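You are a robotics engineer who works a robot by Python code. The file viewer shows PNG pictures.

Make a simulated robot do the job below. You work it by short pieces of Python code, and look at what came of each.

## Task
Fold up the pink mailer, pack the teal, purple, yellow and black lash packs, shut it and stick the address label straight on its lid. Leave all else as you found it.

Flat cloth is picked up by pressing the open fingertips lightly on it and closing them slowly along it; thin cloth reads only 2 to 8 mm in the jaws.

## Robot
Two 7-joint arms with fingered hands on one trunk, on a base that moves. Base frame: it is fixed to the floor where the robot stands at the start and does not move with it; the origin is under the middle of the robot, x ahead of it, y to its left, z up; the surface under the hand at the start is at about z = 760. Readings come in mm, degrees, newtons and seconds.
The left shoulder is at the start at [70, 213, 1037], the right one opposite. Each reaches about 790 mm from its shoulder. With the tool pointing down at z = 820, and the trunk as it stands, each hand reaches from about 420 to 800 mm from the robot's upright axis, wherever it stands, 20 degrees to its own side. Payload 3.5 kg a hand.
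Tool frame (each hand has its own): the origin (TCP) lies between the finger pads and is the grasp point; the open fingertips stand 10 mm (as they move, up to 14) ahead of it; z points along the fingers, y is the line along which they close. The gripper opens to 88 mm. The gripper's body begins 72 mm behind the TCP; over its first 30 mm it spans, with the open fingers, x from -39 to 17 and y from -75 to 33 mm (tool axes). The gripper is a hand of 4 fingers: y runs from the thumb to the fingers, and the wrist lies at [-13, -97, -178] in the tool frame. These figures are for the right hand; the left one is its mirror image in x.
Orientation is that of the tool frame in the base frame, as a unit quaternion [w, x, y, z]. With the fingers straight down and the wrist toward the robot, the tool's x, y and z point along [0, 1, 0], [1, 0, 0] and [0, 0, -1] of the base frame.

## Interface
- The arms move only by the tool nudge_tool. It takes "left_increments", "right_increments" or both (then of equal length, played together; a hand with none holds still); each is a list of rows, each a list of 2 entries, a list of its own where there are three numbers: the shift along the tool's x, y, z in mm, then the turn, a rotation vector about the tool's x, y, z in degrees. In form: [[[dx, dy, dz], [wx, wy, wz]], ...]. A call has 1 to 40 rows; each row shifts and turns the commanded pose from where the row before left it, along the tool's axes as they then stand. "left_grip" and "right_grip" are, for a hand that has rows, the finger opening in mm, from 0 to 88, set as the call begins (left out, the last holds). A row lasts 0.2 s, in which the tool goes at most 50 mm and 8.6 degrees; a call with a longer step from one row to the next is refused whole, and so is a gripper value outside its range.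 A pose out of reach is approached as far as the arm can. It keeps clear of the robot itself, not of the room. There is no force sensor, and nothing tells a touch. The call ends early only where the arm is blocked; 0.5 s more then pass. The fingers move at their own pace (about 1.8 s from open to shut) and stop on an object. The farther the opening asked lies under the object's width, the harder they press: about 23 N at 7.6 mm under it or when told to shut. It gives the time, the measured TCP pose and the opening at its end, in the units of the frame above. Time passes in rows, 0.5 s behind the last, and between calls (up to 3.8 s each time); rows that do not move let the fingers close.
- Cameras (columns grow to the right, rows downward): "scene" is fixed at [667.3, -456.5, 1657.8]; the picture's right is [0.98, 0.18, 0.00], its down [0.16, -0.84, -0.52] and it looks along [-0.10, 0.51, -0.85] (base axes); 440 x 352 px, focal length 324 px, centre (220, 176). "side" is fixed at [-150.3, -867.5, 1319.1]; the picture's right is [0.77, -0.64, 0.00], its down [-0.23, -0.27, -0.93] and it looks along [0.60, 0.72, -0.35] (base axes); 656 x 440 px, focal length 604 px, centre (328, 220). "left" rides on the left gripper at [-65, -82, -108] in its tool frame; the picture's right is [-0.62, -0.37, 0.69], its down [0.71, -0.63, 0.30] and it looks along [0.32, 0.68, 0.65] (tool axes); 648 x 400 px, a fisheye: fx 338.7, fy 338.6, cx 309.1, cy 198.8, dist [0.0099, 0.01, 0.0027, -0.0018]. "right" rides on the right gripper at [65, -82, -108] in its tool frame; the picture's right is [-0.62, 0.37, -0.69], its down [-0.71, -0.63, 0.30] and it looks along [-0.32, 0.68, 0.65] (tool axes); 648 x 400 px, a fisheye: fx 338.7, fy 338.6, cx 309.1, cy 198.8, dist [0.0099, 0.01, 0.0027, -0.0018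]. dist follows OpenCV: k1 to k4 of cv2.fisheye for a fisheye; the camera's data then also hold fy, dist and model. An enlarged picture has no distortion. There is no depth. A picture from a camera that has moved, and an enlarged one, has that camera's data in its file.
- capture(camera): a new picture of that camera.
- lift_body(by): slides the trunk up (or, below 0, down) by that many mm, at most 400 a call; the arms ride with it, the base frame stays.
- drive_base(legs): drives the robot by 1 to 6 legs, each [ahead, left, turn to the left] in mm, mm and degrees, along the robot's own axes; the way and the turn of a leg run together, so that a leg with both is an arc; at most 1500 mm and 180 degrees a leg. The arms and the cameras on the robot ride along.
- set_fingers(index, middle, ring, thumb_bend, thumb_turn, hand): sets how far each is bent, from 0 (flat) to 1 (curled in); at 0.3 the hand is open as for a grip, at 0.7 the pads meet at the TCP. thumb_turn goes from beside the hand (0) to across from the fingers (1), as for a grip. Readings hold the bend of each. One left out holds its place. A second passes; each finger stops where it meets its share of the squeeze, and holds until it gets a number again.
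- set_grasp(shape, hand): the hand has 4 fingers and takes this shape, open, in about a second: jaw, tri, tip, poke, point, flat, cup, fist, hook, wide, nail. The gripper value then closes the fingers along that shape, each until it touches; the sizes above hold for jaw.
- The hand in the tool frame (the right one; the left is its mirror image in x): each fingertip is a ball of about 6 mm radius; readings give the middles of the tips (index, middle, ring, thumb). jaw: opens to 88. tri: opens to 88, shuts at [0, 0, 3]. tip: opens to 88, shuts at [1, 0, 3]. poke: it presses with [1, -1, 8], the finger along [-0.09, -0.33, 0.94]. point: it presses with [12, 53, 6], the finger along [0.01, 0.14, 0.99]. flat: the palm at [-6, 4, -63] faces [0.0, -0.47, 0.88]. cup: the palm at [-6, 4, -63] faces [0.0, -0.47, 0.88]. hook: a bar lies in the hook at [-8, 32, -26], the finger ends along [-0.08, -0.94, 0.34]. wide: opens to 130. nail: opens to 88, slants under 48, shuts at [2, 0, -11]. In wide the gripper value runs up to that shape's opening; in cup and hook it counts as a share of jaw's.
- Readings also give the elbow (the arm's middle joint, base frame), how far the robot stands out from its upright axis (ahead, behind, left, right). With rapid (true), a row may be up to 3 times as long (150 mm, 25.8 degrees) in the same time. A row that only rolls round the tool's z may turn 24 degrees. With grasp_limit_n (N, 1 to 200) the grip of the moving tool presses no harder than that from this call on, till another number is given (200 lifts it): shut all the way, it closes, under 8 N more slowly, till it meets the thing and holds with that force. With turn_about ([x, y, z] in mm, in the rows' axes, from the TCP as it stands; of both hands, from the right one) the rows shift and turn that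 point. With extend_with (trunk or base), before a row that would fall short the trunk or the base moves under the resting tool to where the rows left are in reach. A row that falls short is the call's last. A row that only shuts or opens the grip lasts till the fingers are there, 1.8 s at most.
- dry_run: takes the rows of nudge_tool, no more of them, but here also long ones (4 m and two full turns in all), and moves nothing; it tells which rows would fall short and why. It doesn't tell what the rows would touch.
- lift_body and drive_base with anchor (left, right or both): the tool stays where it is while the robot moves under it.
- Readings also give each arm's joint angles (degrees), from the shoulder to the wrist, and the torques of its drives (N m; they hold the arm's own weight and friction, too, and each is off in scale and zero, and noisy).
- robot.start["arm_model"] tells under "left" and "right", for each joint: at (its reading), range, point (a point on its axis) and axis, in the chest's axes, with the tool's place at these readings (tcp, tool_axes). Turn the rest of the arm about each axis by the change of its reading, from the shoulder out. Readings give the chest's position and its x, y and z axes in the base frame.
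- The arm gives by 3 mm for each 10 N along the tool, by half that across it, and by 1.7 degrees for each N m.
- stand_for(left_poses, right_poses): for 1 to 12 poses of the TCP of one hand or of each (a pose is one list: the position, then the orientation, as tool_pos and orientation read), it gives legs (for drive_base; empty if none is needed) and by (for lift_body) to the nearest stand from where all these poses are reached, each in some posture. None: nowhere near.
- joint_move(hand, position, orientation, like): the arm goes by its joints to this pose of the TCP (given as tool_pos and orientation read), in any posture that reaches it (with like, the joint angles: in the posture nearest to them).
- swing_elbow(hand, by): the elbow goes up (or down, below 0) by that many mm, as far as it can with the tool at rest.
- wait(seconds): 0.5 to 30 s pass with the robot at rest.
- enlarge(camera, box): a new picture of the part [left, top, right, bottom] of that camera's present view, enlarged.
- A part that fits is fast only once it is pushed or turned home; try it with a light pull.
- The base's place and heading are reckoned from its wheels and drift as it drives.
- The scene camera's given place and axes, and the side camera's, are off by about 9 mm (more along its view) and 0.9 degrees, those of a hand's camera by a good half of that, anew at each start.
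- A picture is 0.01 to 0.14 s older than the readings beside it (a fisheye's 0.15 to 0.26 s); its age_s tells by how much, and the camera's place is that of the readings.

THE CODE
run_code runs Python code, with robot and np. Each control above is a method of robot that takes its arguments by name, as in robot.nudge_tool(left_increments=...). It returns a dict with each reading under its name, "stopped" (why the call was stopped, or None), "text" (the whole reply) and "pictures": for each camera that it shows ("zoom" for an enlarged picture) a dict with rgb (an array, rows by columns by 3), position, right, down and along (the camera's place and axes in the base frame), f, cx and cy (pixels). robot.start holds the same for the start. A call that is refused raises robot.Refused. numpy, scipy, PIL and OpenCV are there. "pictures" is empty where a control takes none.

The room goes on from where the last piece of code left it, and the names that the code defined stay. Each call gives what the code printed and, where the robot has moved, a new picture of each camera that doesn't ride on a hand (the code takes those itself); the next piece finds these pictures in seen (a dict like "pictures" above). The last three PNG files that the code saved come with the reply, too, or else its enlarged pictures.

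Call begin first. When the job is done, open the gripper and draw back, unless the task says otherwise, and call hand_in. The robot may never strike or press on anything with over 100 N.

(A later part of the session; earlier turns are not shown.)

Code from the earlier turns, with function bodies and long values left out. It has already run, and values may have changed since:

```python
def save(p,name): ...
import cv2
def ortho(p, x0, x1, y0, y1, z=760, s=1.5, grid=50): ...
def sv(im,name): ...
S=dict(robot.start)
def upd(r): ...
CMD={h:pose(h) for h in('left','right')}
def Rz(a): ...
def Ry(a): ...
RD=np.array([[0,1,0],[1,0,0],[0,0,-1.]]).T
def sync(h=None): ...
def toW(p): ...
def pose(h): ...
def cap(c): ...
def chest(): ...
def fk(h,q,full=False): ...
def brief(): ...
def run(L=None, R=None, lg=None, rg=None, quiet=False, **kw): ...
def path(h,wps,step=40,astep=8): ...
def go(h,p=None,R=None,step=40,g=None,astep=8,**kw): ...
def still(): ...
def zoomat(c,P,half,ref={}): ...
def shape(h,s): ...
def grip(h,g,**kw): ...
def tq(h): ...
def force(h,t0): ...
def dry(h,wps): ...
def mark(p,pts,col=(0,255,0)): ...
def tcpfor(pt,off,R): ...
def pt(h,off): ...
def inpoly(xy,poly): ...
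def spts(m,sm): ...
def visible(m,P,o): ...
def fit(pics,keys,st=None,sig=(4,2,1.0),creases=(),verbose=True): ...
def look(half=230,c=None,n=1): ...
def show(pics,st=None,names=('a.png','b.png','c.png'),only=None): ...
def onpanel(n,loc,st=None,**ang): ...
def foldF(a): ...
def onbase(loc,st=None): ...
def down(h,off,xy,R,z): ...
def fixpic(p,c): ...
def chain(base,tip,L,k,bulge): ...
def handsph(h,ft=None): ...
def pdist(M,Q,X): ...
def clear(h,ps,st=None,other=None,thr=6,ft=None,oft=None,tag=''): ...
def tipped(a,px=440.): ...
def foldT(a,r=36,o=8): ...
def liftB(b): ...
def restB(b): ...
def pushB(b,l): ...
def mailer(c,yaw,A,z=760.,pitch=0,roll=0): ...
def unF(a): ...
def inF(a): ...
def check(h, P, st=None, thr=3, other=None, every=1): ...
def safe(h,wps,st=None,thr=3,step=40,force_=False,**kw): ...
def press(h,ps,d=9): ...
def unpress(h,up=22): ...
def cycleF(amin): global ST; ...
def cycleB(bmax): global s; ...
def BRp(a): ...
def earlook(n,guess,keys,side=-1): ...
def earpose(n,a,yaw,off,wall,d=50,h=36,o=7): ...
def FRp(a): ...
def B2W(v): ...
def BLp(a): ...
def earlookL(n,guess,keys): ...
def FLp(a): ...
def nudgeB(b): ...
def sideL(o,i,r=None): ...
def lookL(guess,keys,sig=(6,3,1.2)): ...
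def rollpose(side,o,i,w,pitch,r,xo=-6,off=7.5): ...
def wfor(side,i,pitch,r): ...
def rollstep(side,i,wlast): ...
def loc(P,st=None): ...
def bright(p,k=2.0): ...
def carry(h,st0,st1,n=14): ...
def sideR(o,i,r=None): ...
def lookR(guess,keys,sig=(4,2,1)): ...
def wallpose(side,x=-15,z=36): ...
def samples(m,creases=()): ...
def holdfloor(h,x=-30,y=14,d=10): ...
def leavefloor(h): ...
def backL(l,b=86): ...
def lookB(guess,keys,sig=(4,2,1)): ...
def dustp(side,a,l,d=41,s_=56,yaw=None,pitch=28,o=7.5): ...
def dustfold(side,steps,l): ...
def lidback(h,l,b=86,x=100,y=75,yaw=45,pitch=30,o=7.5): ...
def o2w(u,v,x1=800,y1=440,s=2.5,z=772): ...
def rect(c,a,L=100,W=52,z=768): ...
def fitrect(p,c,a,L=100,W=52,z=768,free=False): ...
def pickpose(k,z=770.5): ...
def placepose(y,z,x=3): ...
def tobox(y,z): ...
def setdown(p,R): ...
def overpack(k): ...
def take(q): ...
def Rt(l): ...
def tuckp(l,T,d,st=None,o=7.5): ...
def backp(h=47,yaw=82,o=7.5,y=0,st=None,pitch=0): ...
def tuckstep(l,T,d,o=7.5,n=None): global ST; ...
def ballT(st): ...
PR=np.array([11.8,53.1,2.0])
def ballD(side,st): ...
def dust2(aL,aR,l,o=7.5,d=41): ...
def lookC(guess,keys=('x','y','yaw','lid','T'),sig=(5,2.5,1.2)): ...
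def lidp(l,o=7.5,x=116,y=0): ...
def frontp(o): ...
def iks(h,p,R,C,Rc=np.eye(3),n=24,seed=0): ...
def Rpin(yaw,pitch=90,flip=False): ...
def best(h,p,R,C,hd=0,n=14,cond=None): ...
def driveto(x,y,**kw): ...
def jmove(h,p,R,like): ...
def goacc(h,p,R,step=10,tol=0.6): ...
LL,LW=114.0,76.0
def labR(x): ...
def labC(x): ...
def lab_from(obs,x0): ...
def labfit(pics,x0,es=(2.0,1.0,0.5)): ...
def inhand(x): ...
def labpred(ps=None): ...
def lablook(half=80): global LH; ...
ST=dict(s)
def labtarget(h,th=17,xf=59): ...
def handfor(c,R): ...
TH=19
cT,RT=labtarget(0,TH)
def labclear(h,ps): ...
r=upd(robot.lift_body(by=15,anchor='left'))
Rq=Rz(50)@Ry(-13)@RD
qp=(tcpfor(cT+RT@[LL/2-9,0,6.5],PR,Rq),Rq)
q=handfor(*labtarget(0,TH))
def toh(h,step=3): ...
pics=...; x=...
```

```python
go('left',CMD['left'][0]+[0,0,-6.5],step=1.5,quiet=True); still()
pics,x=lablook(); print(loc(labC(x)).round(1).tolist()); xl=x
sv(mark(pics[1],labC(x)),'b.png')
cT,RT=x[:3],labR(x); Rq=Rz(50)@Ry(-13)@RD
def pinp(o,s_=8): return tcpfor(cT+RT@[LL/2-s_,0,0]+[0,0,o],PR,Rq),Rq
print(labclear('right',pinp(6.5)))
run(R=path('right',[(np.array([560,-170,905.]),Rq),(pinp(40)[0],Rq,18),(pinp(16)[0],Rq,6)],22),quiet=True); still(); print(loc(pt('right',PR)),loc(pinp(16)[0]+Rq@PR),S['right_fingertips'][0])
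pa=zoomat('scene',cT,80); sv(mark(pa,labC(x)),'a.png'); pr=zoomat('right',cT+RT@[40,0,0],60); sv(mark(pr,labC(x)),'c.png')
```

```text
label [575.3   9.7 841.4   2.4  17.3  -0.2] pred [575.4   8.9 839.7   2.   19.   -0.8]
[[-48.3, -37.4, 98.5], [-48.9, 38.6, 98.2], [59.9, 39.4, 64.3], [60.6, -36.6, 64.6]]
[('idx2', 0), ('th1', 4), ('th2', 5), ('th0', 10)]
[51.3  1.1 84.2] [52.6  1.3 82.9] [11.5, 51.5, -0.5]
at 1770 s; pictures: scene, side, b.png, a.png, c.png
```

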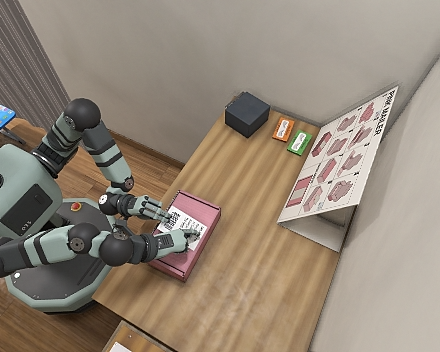

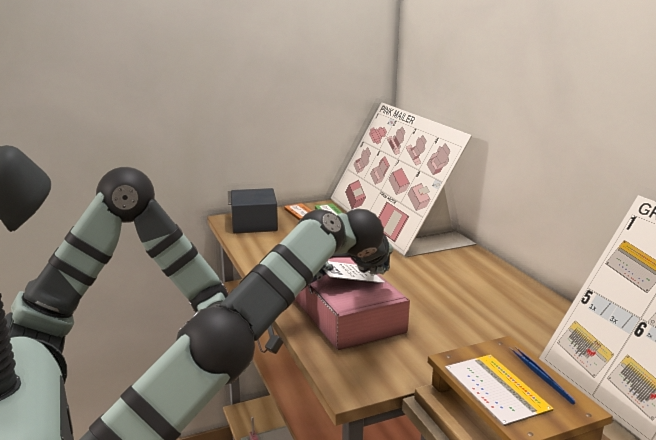

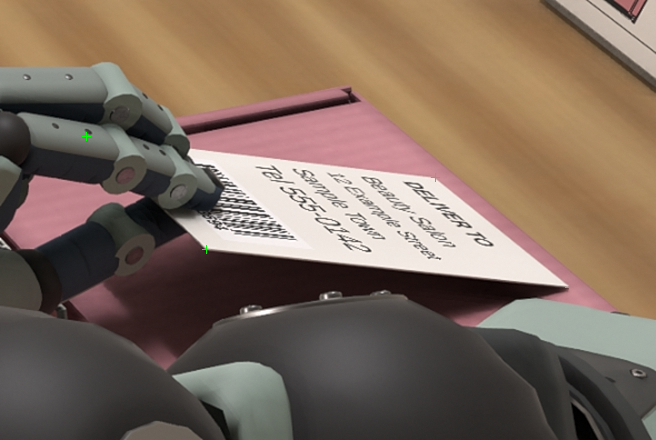

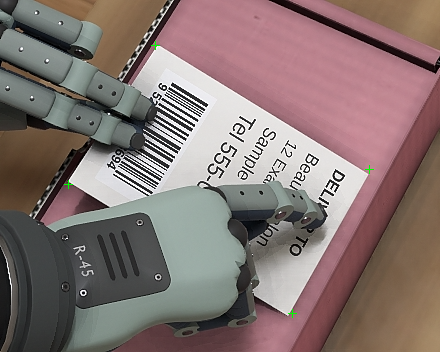

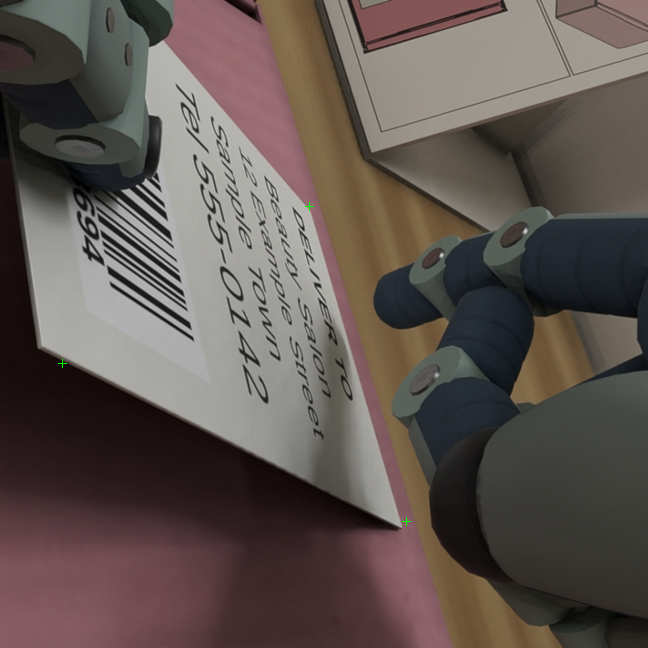

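```python
clear('right',pinp(2),thr=-20); t0=tq('right')
for o in(9,6,3.5,1.5):
    go('right',pinp(o)[0]+[1,0,-1],Rq,step=2,quiet=True); print(o,force('right',t0),loc(pt('right',PR)),S['right_fingertips'][0])
pa=zoomat('scene',cT,80); sv(mark(pa,labC(x)),'a.png'); pr=zoomat('right',cT+RT@[30,0,0],70); sv(mark(pr,labC(x)),'c.png')
```

```text
right 
9 [ 1.8  1.8 -1.2] [52.5  1.1 77.4] [11.5, 51.5, -0.5]
6 [ 1.7  1.4 -1.4] [52.8  1.9 73.2] [11.5, 51.5, -0.5]
3.5 [0.7 0.8 0.2] [52.7  1.  70.7] [11.9, 53.2, -0.3]
1.5 [ 0.5 -0.3  1.6] [53.8  1.3 70.5] [11.9, 53.2, -0.3]
at 1773 s; pictures: scene, side, a.png, c.png
```

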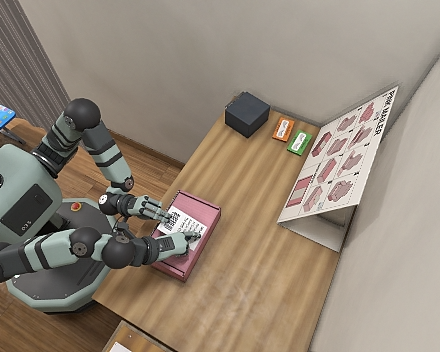

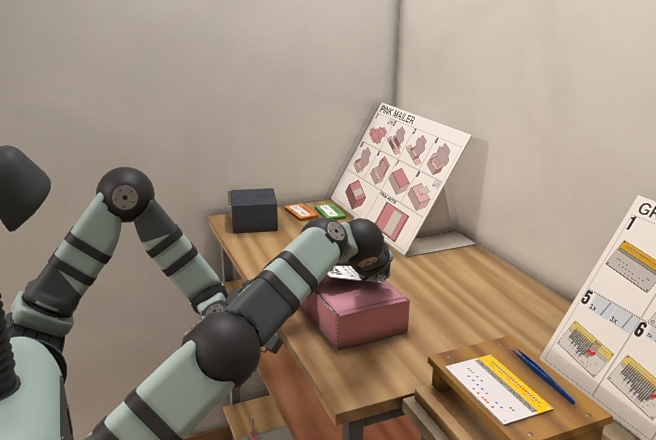

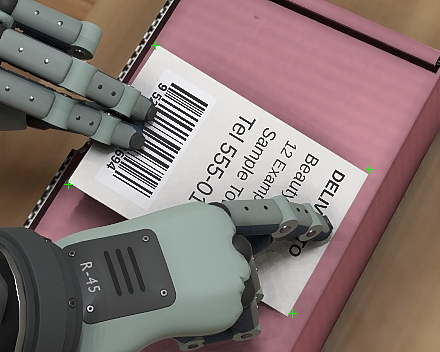

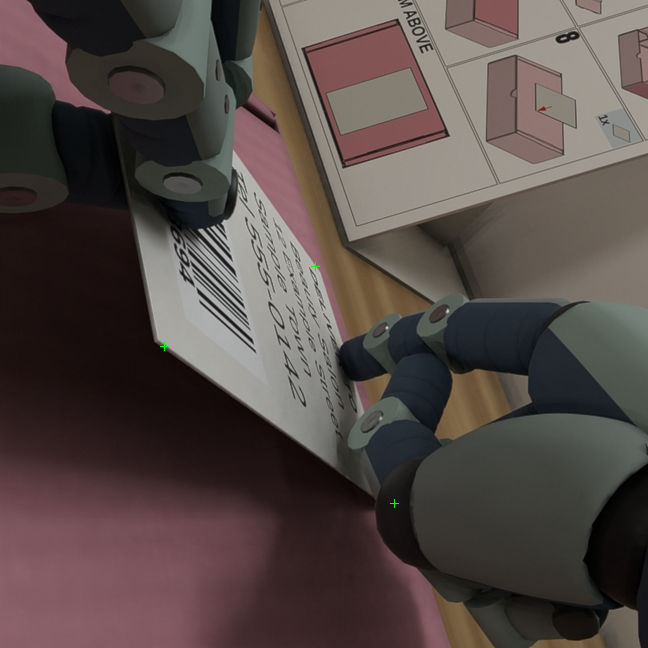

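```python
go('right',CMD['right'][0]+[0,0,-2.5],step=1.5,quiet=True); print(force('right',t0))
ft=np.array(S['left_fingertips']); ft[:2,1]=11; ft[3,1]=-12; clear('left',pose('left'),ft=ft,thr=8)
grip('left',10); upd(robot.wait(seconds=1.0)); print(S['left_fingertips'])
pr=zoomat('right',cT+RT@[10,0,0],80); save(pr,'b.png')
p0=CMD['left'][0]
go('left',p0+B2W([-10,0,0]),step=2,quiet=True); save(zoomat('scene',cT,80),'a.png')
go('left',p0+B2W([-34,0,-1]),step=2,quiet=True); still(); print(force('right',t0),loc(pt('right',PR)))
save(zoomat('scene',cT,100),'a.png'); save(zoomat('right',cT+RT@[10,0,-15],80),'c.png')
```

```text
[4.  1.5 1.9]
 left table:wrist 7
[[-6.5, 10.8, 2.8], [7.0, 10.9, 2.7], [20.8, -5.8, -46.8], [-1.1, -14.7, 1.7]]
[1.8 0.9 1.8] [53.4  0.7 67.8]
at 1782 s; pictures: scene, side, b.png, a.png, c.png
```

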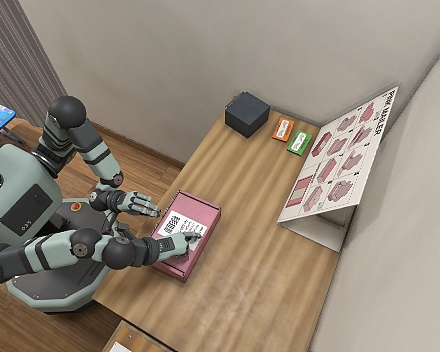

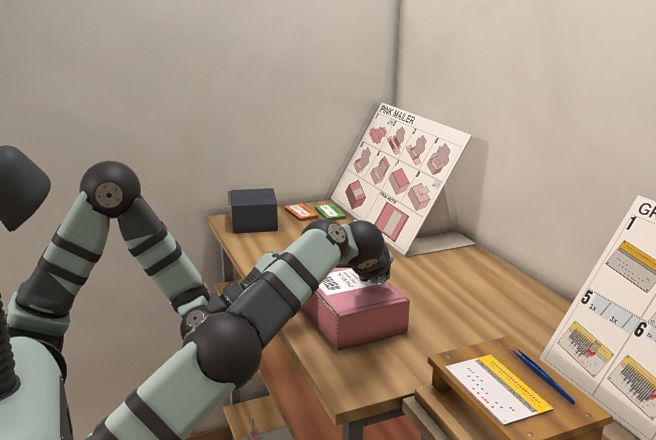

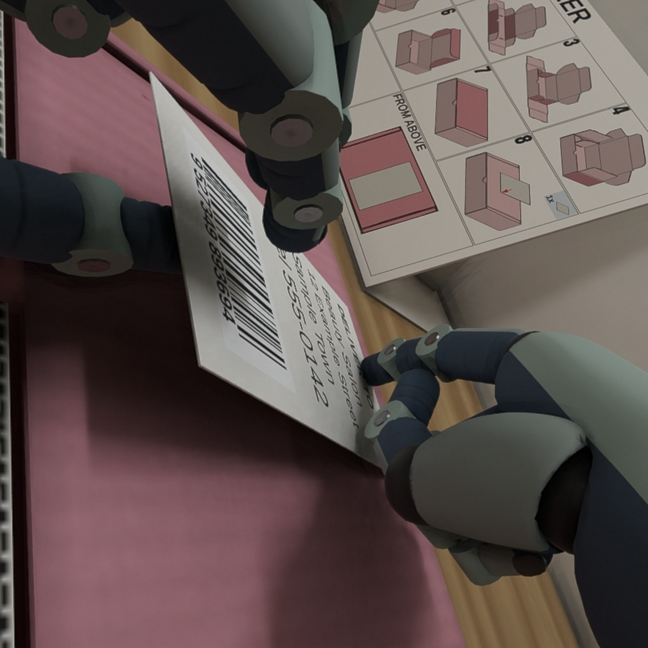

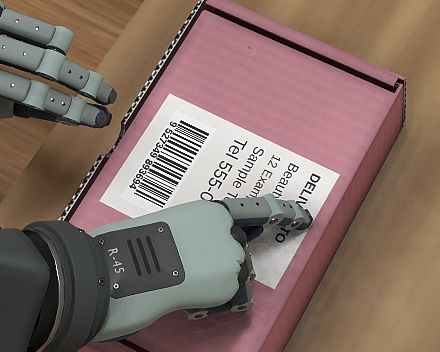

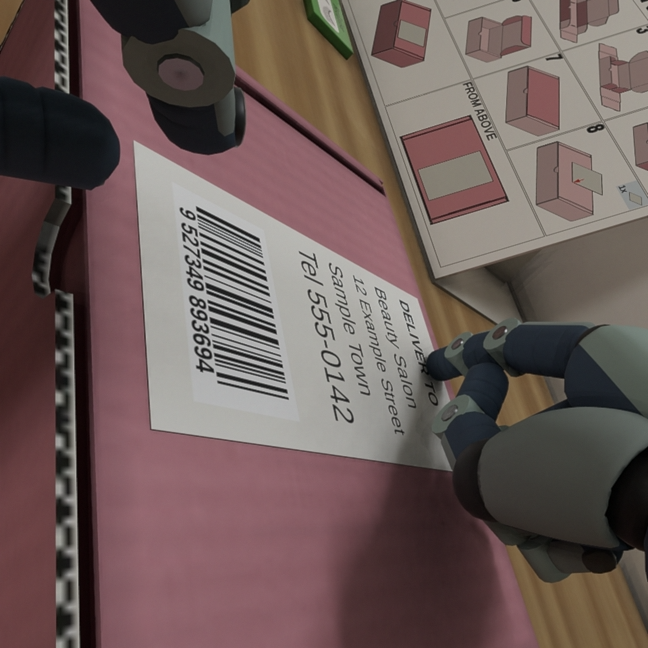

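```python
p0,R0=CMD['left']
run(L=path('left',[(p0+[-20,25,0],R0,8),(np.array([450,200,880.]),Rpin(-15,70),18)],18,5),quiet=True); sync('left')
go('right',CMD['right'][0]+[0,0,14],step=3,quiet=True); go('right',[540,-190,900],step=20,quiet=True); still(); brief()
def boxlabel():
    pics=[zoomat('scene',onbase([0,0,55]),125),zoomat('side',onbase([0,0,50]),95)]
    s=fit(pics,['x','y','yaw','B','lid'],dict(ST),sig=(1.5,0.7))
    im=ortho(pics[0],490,650,-110,130,z=823.5,s=3.5,grid=0)
    g=im.min(2); mk=(g>175).astype(np.uint8); mk=cv2.morphologyEx(mk,cv2.MORPH_OPEN,np.ones((5,5),np.uint8))
    c=max(cv2.findContours(mk,cv2.RETR_EXTERNAL,cv2.CHAIN_APPROX_NONE)[0],key=cv2.contourArea); B4=cv2.boxPoints(cv2.minAreaRect(c))
    W4=np.array([[650-v/3.5,130-u/3.5,823.5] for u,v in B4]); print('label corners in box frame',loc(W4,s)[:,:2].round(1).tolist())
    return pics,s,im
pics,s,im=boxlabel(); ST=dict(s); sv(im,'a.png'); save(pics[1],'b.png')
```

```text
left p [458.6 148.3 873.7] err [-0.3 -0.4 -0.3] aerr [-0.   0.1 -0.2] w 13.1 q [153.8, -12.9, -20.9, 137.4, 67.5, 103.3, 91.5]
right p [ 540.7 -190.   901.7] err [ 0.7 -0.   1.7] aerr [-0.1 -0.3  0.1] w 20.6 q [140.3, 20.6, 66.0, 63.3, 45.3, -42.5, -68.0]
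{'x': 569.8, 'y': 8.4, 'yaw': 1.8, 'B': 90.9, 'lid': 90.1} score 432
label corners in box frame [[60.0, 37.7], [59.0, -38.3], [-55.0, -36.7], [-53.9, 39.3]]
at 1791 s; pictures: scene, side, a.png, b.png
```

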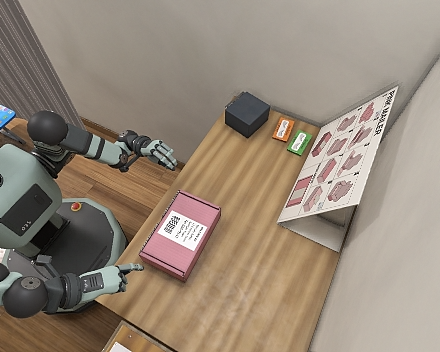

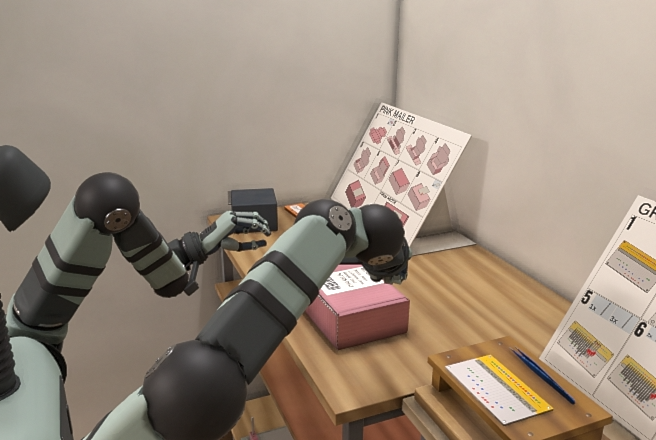

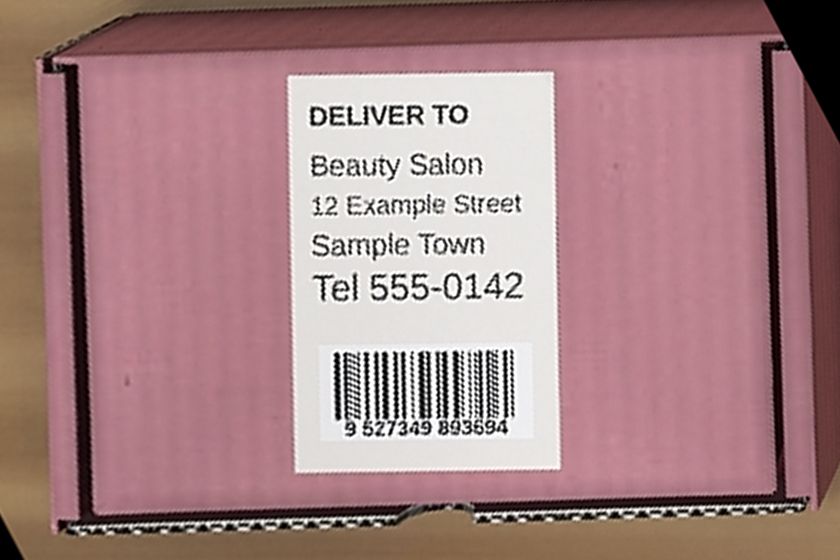

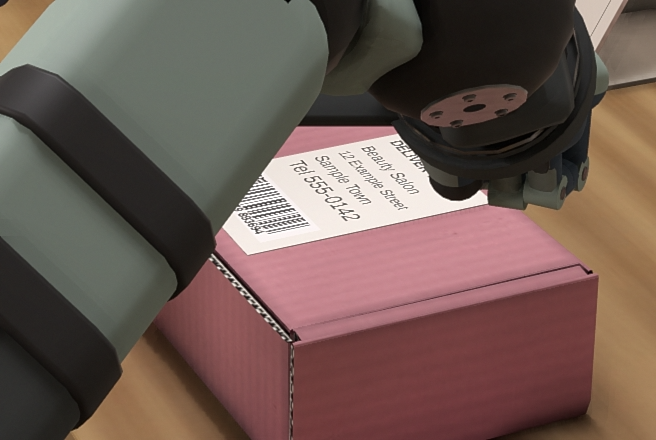

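```python
Rq=Rz(48)@Ry(-10)@RD
def spot(x_,y_,z): return tcpfor(onbase([x_,y_,z]),PR,Rq),Rq
for sp in((0,0),(48,27),(-44,27),(-44,-27)): print(check('right',[spot(*sp,85)],thr=3)); dry('right',[spot(*sp,85),spot(*sp,60)])
run(R=path('right',[(spot(2,0,110)[0],Rq,20),(spot(2,0,78)[0],Rq,8)],20),quiet=True); still(); t0=tq('right')
for z in(72,68,65,62,59,56):
    go('right',*spot(2,0,z),step=2,quiet=True); F=force('right',t0); print(z,F,loc(pt('right',PR)),S['right_fingertips'][0])
    if F[2]>8: break
upd(robot.wait(seconds=1.5)); save(zoomat('right',onbase([-20,0,62]),80),'a.png'); save(zoomat('scene',onbase([0,0,55]),125),'b.png')
```

```text
{}
every row is in reach
right fingertips at the last pose, as now bent (base frame): [[505.0, -135.0, 823.0], [459.0, -186.0, 861.0], [464.0, -199.0, 865.0], [484.0, -150.0, 847.0]]
{}
every row is in reach
right fingertips at the last pose, as now bent (base frame): [[559.0, -122.0, 824.0], [513.0, -173.0, 861.0], [517.0, -185.0, 865.0], [538.0, -137.0, 847.0]]
{}
every row is in reach
right fingertips at the last pose, as now bent (base frame): [[470.0, -98.0, 823.0], [424.0, -149.0, 860.0], [428.0, -161.0, 865.0], [449.0, -113.0, 847.0]]
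{}
every row is in reach
right fingertips at the last pose, as now bent (base frame): [[456.0, -150.0, 823.0], [410.0, -201.0, 860.0], [414.0, -213.0, 865.0], [435.0, -165.0, 847.0]]
72 [-0.1  0.6 -0. ] [ 1.   0.9 73.6] [11.7, 52.7, 0.1]
68 [ 0.7  0.6 -0.4] [ 1.3  1.  70.2] [11.7, 52.7, 0.1]
65 [0.1 0.8 1.7] [ 1.7 -0.3 68.6] [11.8, 52.8, 0.0]
62 [-0.5 -0.5  3.8] [ 1.1 -1.5 65.5] [11.8, 53.9, -1.3]
59 [-0.7 -0.7  6.7] [ 0.1  0.1 62.2] [11.6, 55.4, -1.0]
56 [-1.6 -1.9  9.8] [ 0.6  0.4 64.5] [11.6, 55.4, -1.0]
at 1801 s; pictures: scene, side, a.png, b.png
```

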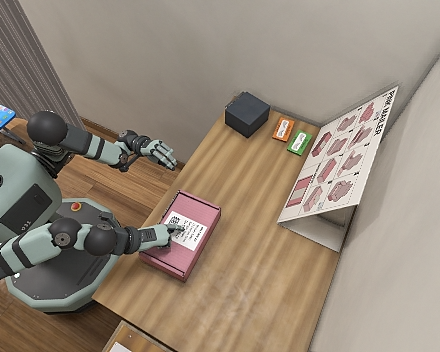

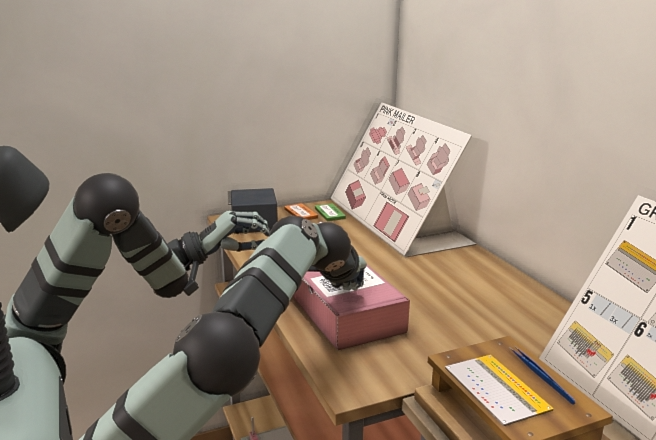

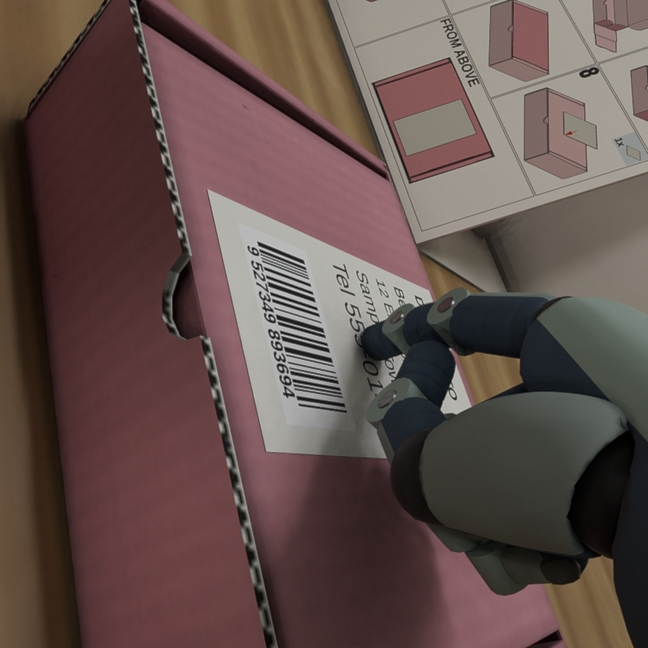

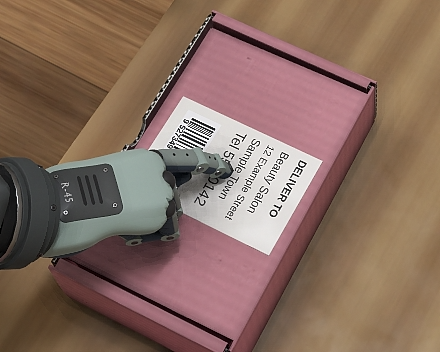

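```python
go('right',*spot(2,0,78),step=4,quiet=True)
for sp in((48,0),(48,27),(2,27),(-43,27),(-43,0),(-43,-27),(2,-27),(48,-27)):
    go('right',*spot(*sp,78),step=14,quiet=True); t0=tq('right'); zb=58+sp[0]*0.05
    go('right',*spot(*sp,zb+10),step=4,quiet=True); go('right',*spot(*sp,zb),step=2.5,quiet=True); upd(robot.wait(seconds=0.8)); F=force('right',t0); print(sp,F,loc(pt('right',PR)))
    go('right',*spot(*sp,78),step=5,quiet=True)
    if np.linalg.norm(F)>20: break
go('right',CMD['right'][0]+[0,0,25],step=12,quiet=True); go('right',[540,-190,900],step=20,quiet=True); still()
pics,s,im=boxlabel(); sv(im,'a.png'); save(pics[1],'b.png'); save(cap('right'),'c.png')
```

```text
(48, 0) [-1.9 -1.8  5.9] [47.5 -1.  66.6]
(48, 27) [ 1.2 -0.2  5.7] [46.5 26.3 66.1]
(2, 27) [-0.  -0.9  6.5] [ 1.5 26.7 64.5]
(-43, 27) [0.8 0.4 7.4] [-43.7  26.1  62.4]
(-43, 0) [0.8 0.4 7.5] [-44.6   0.   62. ]
(-43, -27) [-1.4 -1.5  7.8] [-43.6 -26.   61.8]
(2, -27) [-1.5 -2.8  7.2] [  0.6 -24.9  64.8]
(48, -27) [-1.2 -1.7  6.5] [ 47.4 -25.1  65.6]
{'x': 570.0, 'y': 8.0, 'yaw': 1.7, 'B': 90.5, 'lid': 92.2} score 456
label corners in box frame [[59.7, 38.4], [59.4, -37.7], [-53.7, -37.2], [-53.3, 38.8]]
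at 1849 s; pictures: scene, side, a.png, b.png, c.png
```

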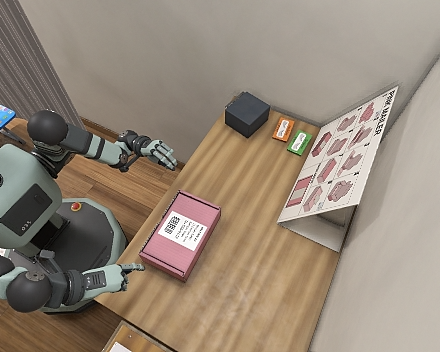

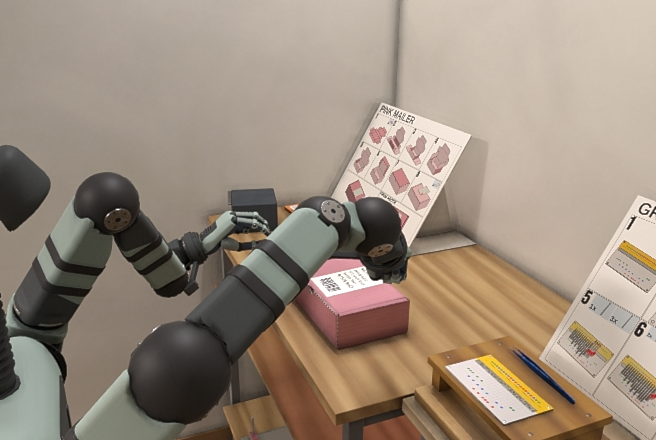

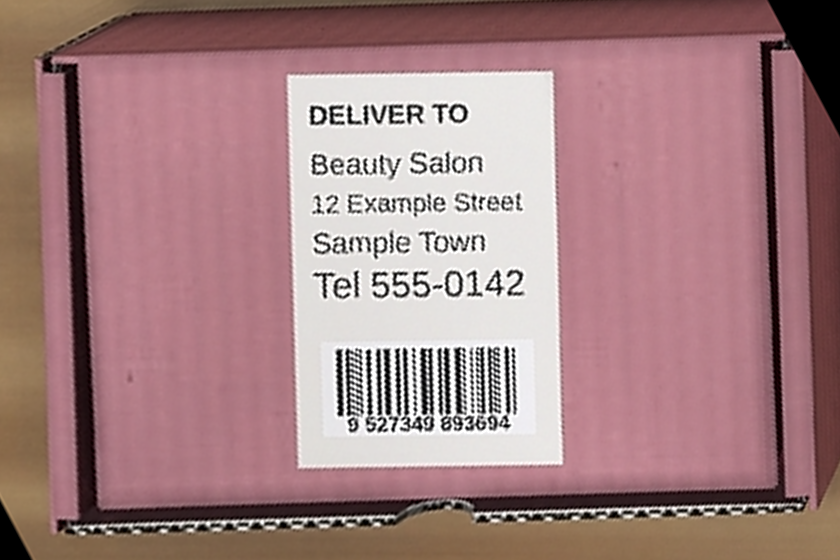

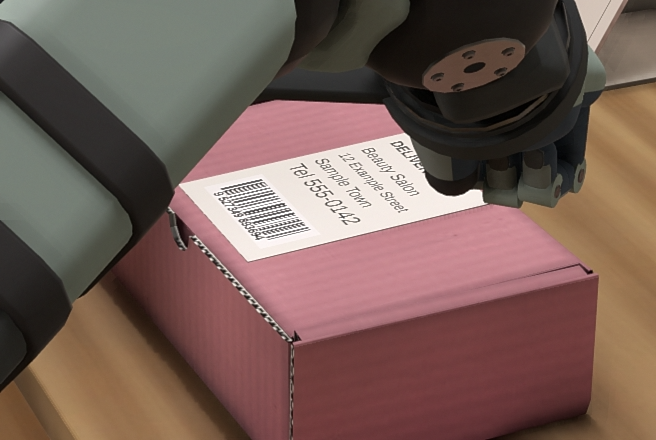

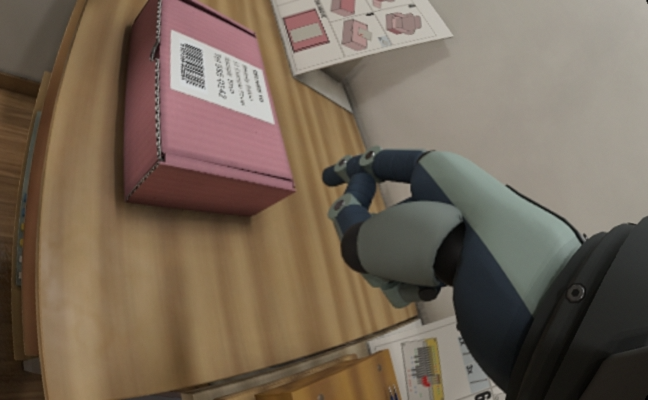

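```python
ST=dict(s)
run(R=path('right',[(spot(2,-50,110)[0],Rq,20),(spot(2,-50,76)[0],Rq,8)],20),quiet=True); still(); t0=tq('right')
go('right',*spot(2,-50,62.5),step=2.5,quiet=True); print(force('right',t0))
go('right',*spot(2,-34,62.5),step=2,quiet=True); print(force('right',t0),loc(pt('right',PR)),S['right_fingertips'][0])
go('right',*spot(2,-34,80),step=4,quiet=True)
go('right',CMD['right'][0]+[0,0,25],step=12,quiet=True); go('right',[540,-190,900],step=20,quiet=True); still()
pics,s,im=boxlabel(); sv(im,'a.png')
```

```text
[0.9 0.9 2.5]
[ 0.9 -0.4  4.2] [  1.9 -34.7  65.9] [10.7, 53.7, 0.3]
{'x': 570.2, 'y': 12.1, 'yaw': 1.6, 'B': 90.4, 'lid': 92.3} score 456
label corners in box frame [[59.7, 39.1], [59.6, -36.9], [-53.5, -36.7], [-53.4, 39.2]]
at 1860 s; pictures: scene, side, a.png
```

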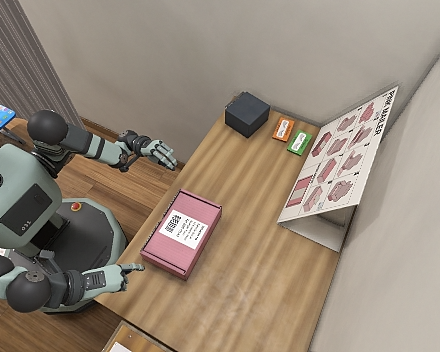

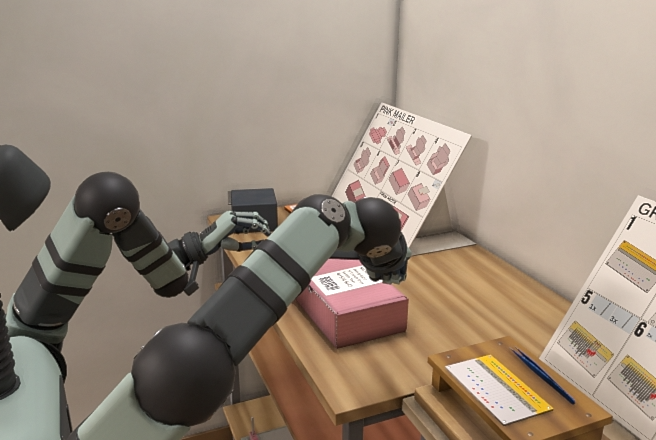

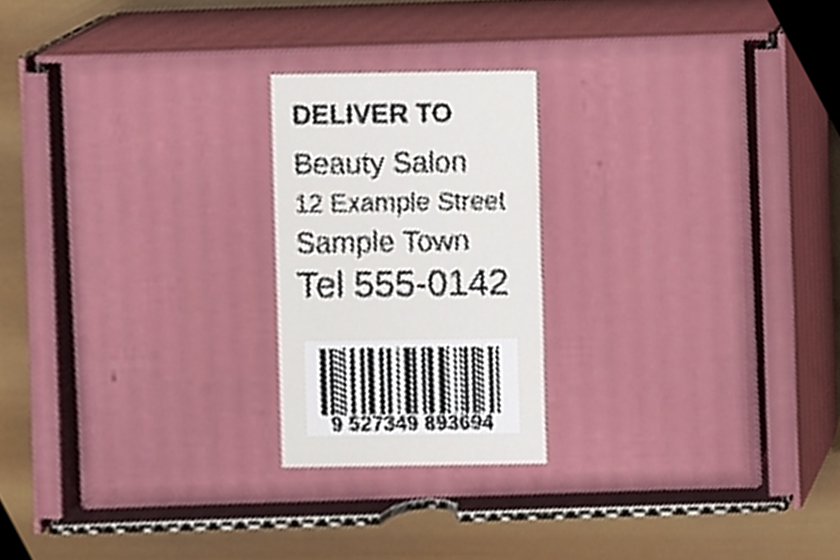

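```python
ST=dict(s)
r=upd(robot.lift_body(by=150)); print(r['stopped']); r=upd(robot.drive_base(legs=[[-130,40,0]])); print(r['stopped']); sync()
shape('left','jaw'); shape('right','jaw'); upd(robot.wait(seconds=15)); brief()
pics,s,im=boxlabel(); save(zoomat('side',onbase([0,0,40]),110),'a.png'); save(zoomat('scene',onbase([0,0,40]),130),'b.png')
p0=robot.start['pictures']['scene']['rgb']; p9=cap('scene')['rgb']
sv(cv2.resize(np.hstack([p0,p9]),None,fx=1.6,fy=1.6,interpolation=cv2.INTER_CUBIC),'c.png')
```

```text
the arm was blocked (arm near the robot's body); the commanded pose is now the measured one
None
left p [326.8 185.2 989.9] err [ 0.9 -1.6 -0.2] aerr [-0.1  0.   0.1] w 86.9 q [153.7, -14.4, -22.1, 136.9, 69.0, 102.8, 94.9]
right p [ 406.2 -150.2 1015.1] err [ 0.2 -0.9 -0.8] aerr [-0.1  0.1  0. ] w 80.8 q [144.0, 16.3, 57.6, 60.9, 40.4, -48.2, -61.9]
{'x': 570.2, 'y': 12.9, 'yaw': 1.8, 'B': 90.1, 'lid': 93.0} score 616
label corners in box frame [[59.9, 38.0], [59.5, -37.9], [-53.7, -37.4], [-53.3, 38.6]]
at 1883 s; pictures: scene, side, a.png, b.png, c.png
```

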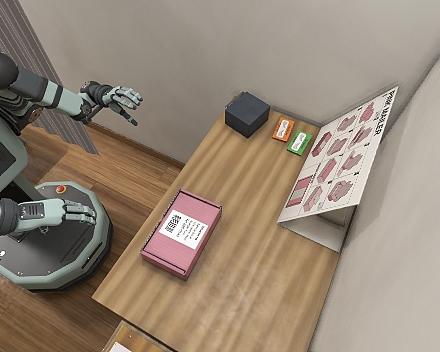

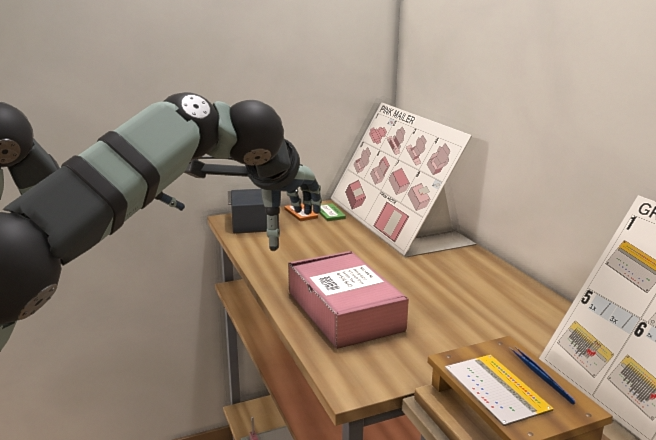

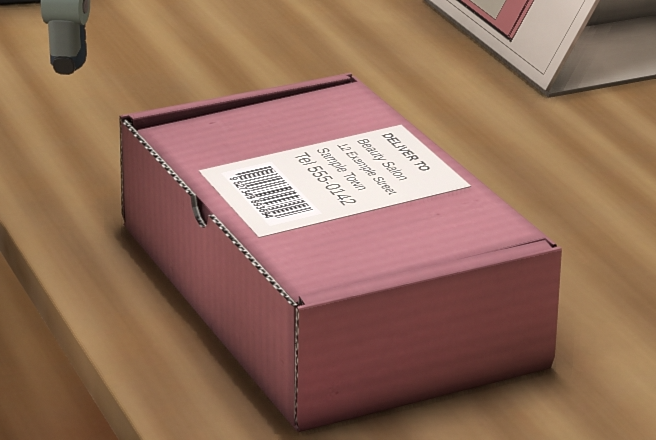

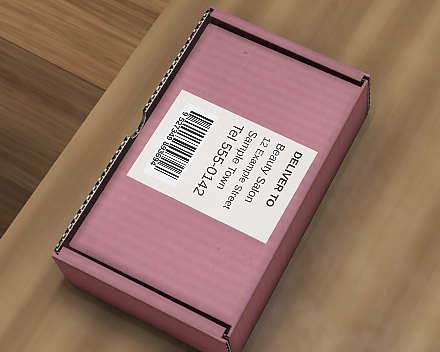

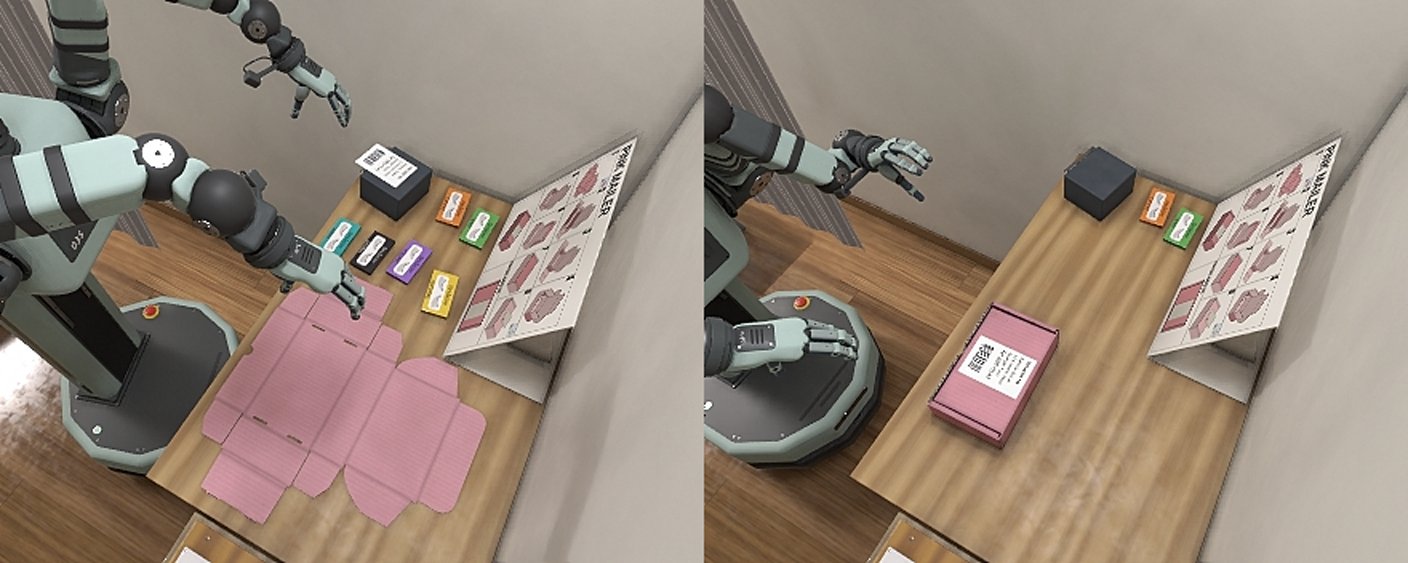

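```python
print(S['left_joint torques'],toW(S['left_elbow']),chest()[0])
p0,R0=pose('left')
for d in([60,0,0],[60,60,0],[70,-30,-10],[40,80,-20]): print(d); dry('left',[(p0+np.array(d)/2,R0),(p0+d,R0)])
```

```text
[12.31, 0.7, -2.36, -2.91, 0.71, -0.14, 0.01] [  47.2   52.9 1127.8] [-171.1  -95.4  882.5]
[60, 0, 0]
left hand would fall short: row 1, 2 (row 1: the arm would meet the robot's body; short by 27.0 mm and 0.0 degrees; another posture of the arm reaches the last pose; with extend_with the robot looks for a place from which the rows are in reach)
left fingertips at the last pose, as now bent (base frame): [[397.0, 74.0, 1033.0], [404.0, 86.0, 1037.0], [407.0, 100.0, 1038.0], [372.0, 94.0, 942.0]]
[60, 60, 0]
left hand would fall short: row 1, 2 (row 1: the arm would meet the robot's body; short by 41.0 mm and 0.0 degrees; another posture of the arm reaches the last pose; with extend_with the robot looks for a place from which the rows are in reach)
left fingertips at the last pose, as now bent (base frame): [[414.0, 131.0, 1032.0], [421.0, 143.0, 1037.0], [424.0, 157.0, 1038.0], [390.0, 151.0, 942.0]]
[70, -30, -10]
left hand would fall short: row 1, 2 (row 1: the arm would meet the robot's body; short by 9.0 mm and 0.0 degrees; another posture of the arm reaches the last pose; with extend_with the robot looks for a place from which the rows are in reach)
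left fingertips at the last pose, as now bent (base frame): [[398.0, 42.0, 1023.0], [405.0, 54.0, 1027.0], [408.0, 68.0, 1028.0], [373.0, 62.0, 932.0]]
[40, 80, -20]
left hand would fall short: row 1, 2 (row 1: the arm would meet the robot's body; short by 42.0 mm and 0.0 degrees; another posture of the arm reaches the last pose; with extend_with the robot looks for a place from which the rows are in reach)
left fingertips at the last pose, as now bent (base frame): [[401.0, 156.0, 1013.0], [408.0, 168.0, 1017.0], [411.0, 182.0, 1018.0], [377.0, 176.0, 922.0]]
at 1885 s; pictures: scene, side
```

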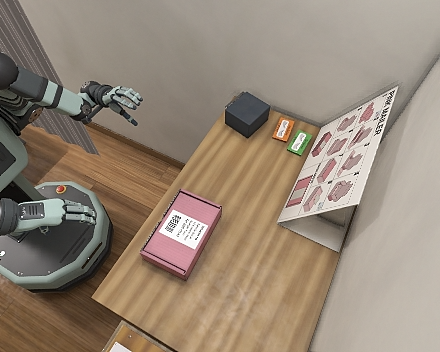

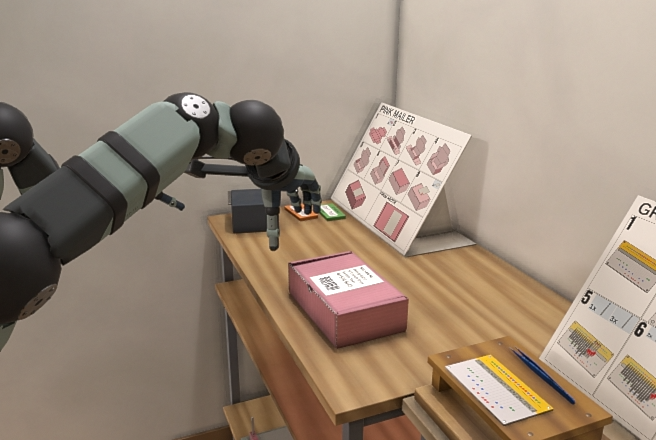

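```python
C,Rc=chest(); q0=np.array(S['left_joint angles']); q1=np.array([148,22,12,112,10,45,10.])
for t in np.linspace(0,1,5):
    P,Rt_,pts_,_=fk('left',q0+(q1-q0)*t,True); print((C+Rc@P).round(),(C+Rc@pts_[3]).round())
try:
    jmove('left',C+Rc@P,Rc@Rt_,q1)
except robot.Refused as e: print('refused',e)
upd(robot.wait(seconds=3)); pics,s,im=boxlabel(); save(pics[0],'a.png'); print(S['left_grip_width'],S['right_grip_width'])
```

```text
[324. 186. 992.] [  48.   54. 1129.]
[366. 225. 964.] [  58.   96. 1130.]
[406. 236. 911.] [  65.  139. 1126.]
[441. 204. 862.] [  68.  181. 1116.]
[467. 140. 852.] [  66.  222. 1102.]
None
left p [468.1 140.5 852.5] err [0. 0. 0.] aerr [0. 0. 0.] w 86.9 q [148.6, 21.8, 11.6, 112.6, 9.7, 45.3, 10.1]
right p [ 406.1 -149.7 1015.4] err [0. 0. 0.] aerr [0. 0. 0.] w 80.8 q [144.1, 16.3, 57.6, 60.8, 40.5, -48.3, -61.9]
[  63.   221.7 1104.1]
{'x': 570.2, 'y': 13.2, 'yaw': 1.9, 'B': 90.4, 'lid': 92.4} score 637
label corners in box frame [[60.0, 37.7], [59.4, -38.4], [-53.7, -37.5], [-53.1, 38.6]]
86.9 80.8
at 1893 s; pictures: scene, side, a.png
```

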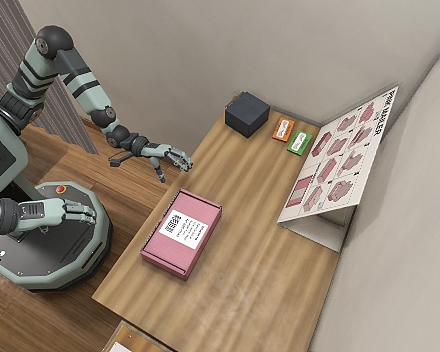

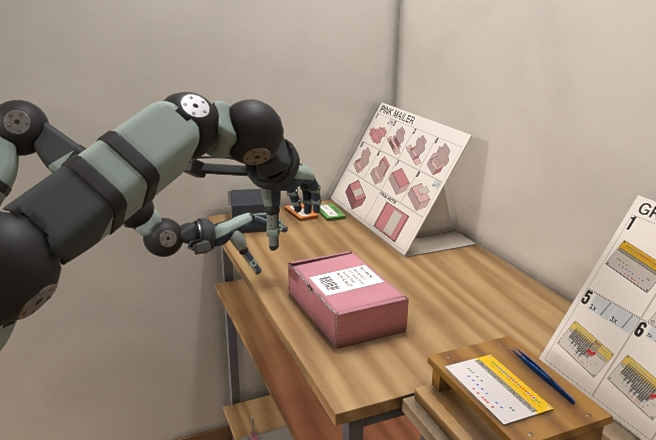

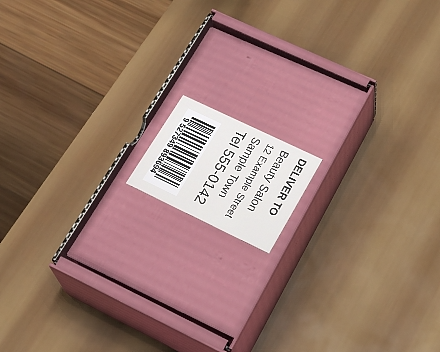

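```python
p0,R0=pose('left'); wps=[(p0+[-10,35,40],R0),(p0+[-45,90,90],R0)]
dry('left',wps); run(L=path('left',wps,15)); upd(robot.wait(seconds=3))
pics,s,im=boxlabel(); save(pics[0],'a.png'); save(pics[1],'b.png')
```

```text
every row is in reach
left fingertips at the last pose, as now bent (base frame): [[467.0, 123.0, 971.0], [472.0, 136.0, 967.0], [472.0, 150.0, 963.0], [393.0, 108.0, 912.0]]
left p [421.6 231.  941. ] err [-1.3  0.4 -1.6] aerr [-0.2  0.1 -0.1] w 86.9 q [170.1, 20.7, -12.4, 114.7, -9.4, 26.9, 3.6]
right p [ 405.9 -149.6 1015.9] err [-0.2  0.1  0.5] aerr [0. 0. 0.] w 80.8 q [144.0, 16.3, 57.6, 60.8, 40.4, -48.2, -61.9]
{'x': 569.6, 'y': 12.9, 'yaw': 2.0, 'B': 89.8, 'lid': 93.2} score 646
label corners in box frame [[60.6, 37.8], [59.9, -38.2], [-53.2, -37.2], [-52.6, 38.8]]
at 1901 s; pictures: scene, side, a.png, b.png
```

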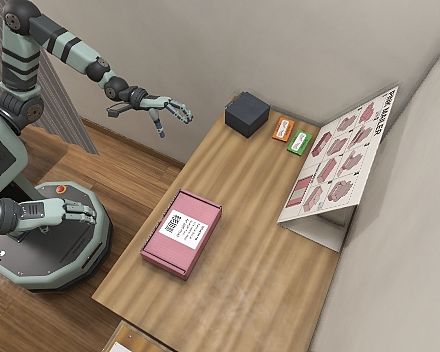

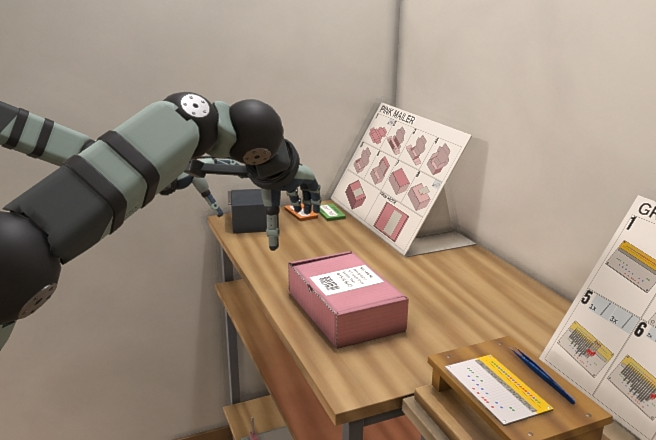

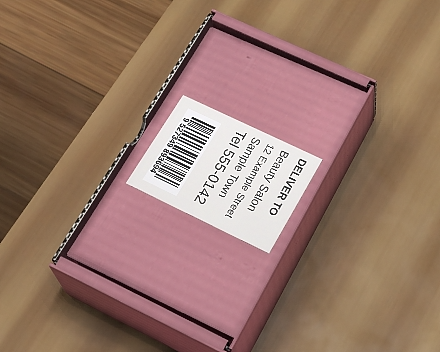

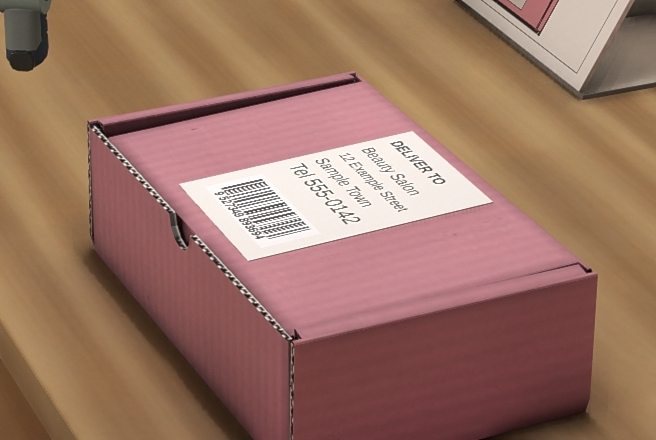

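Request:
hand_in()

```text
Handed in.
```

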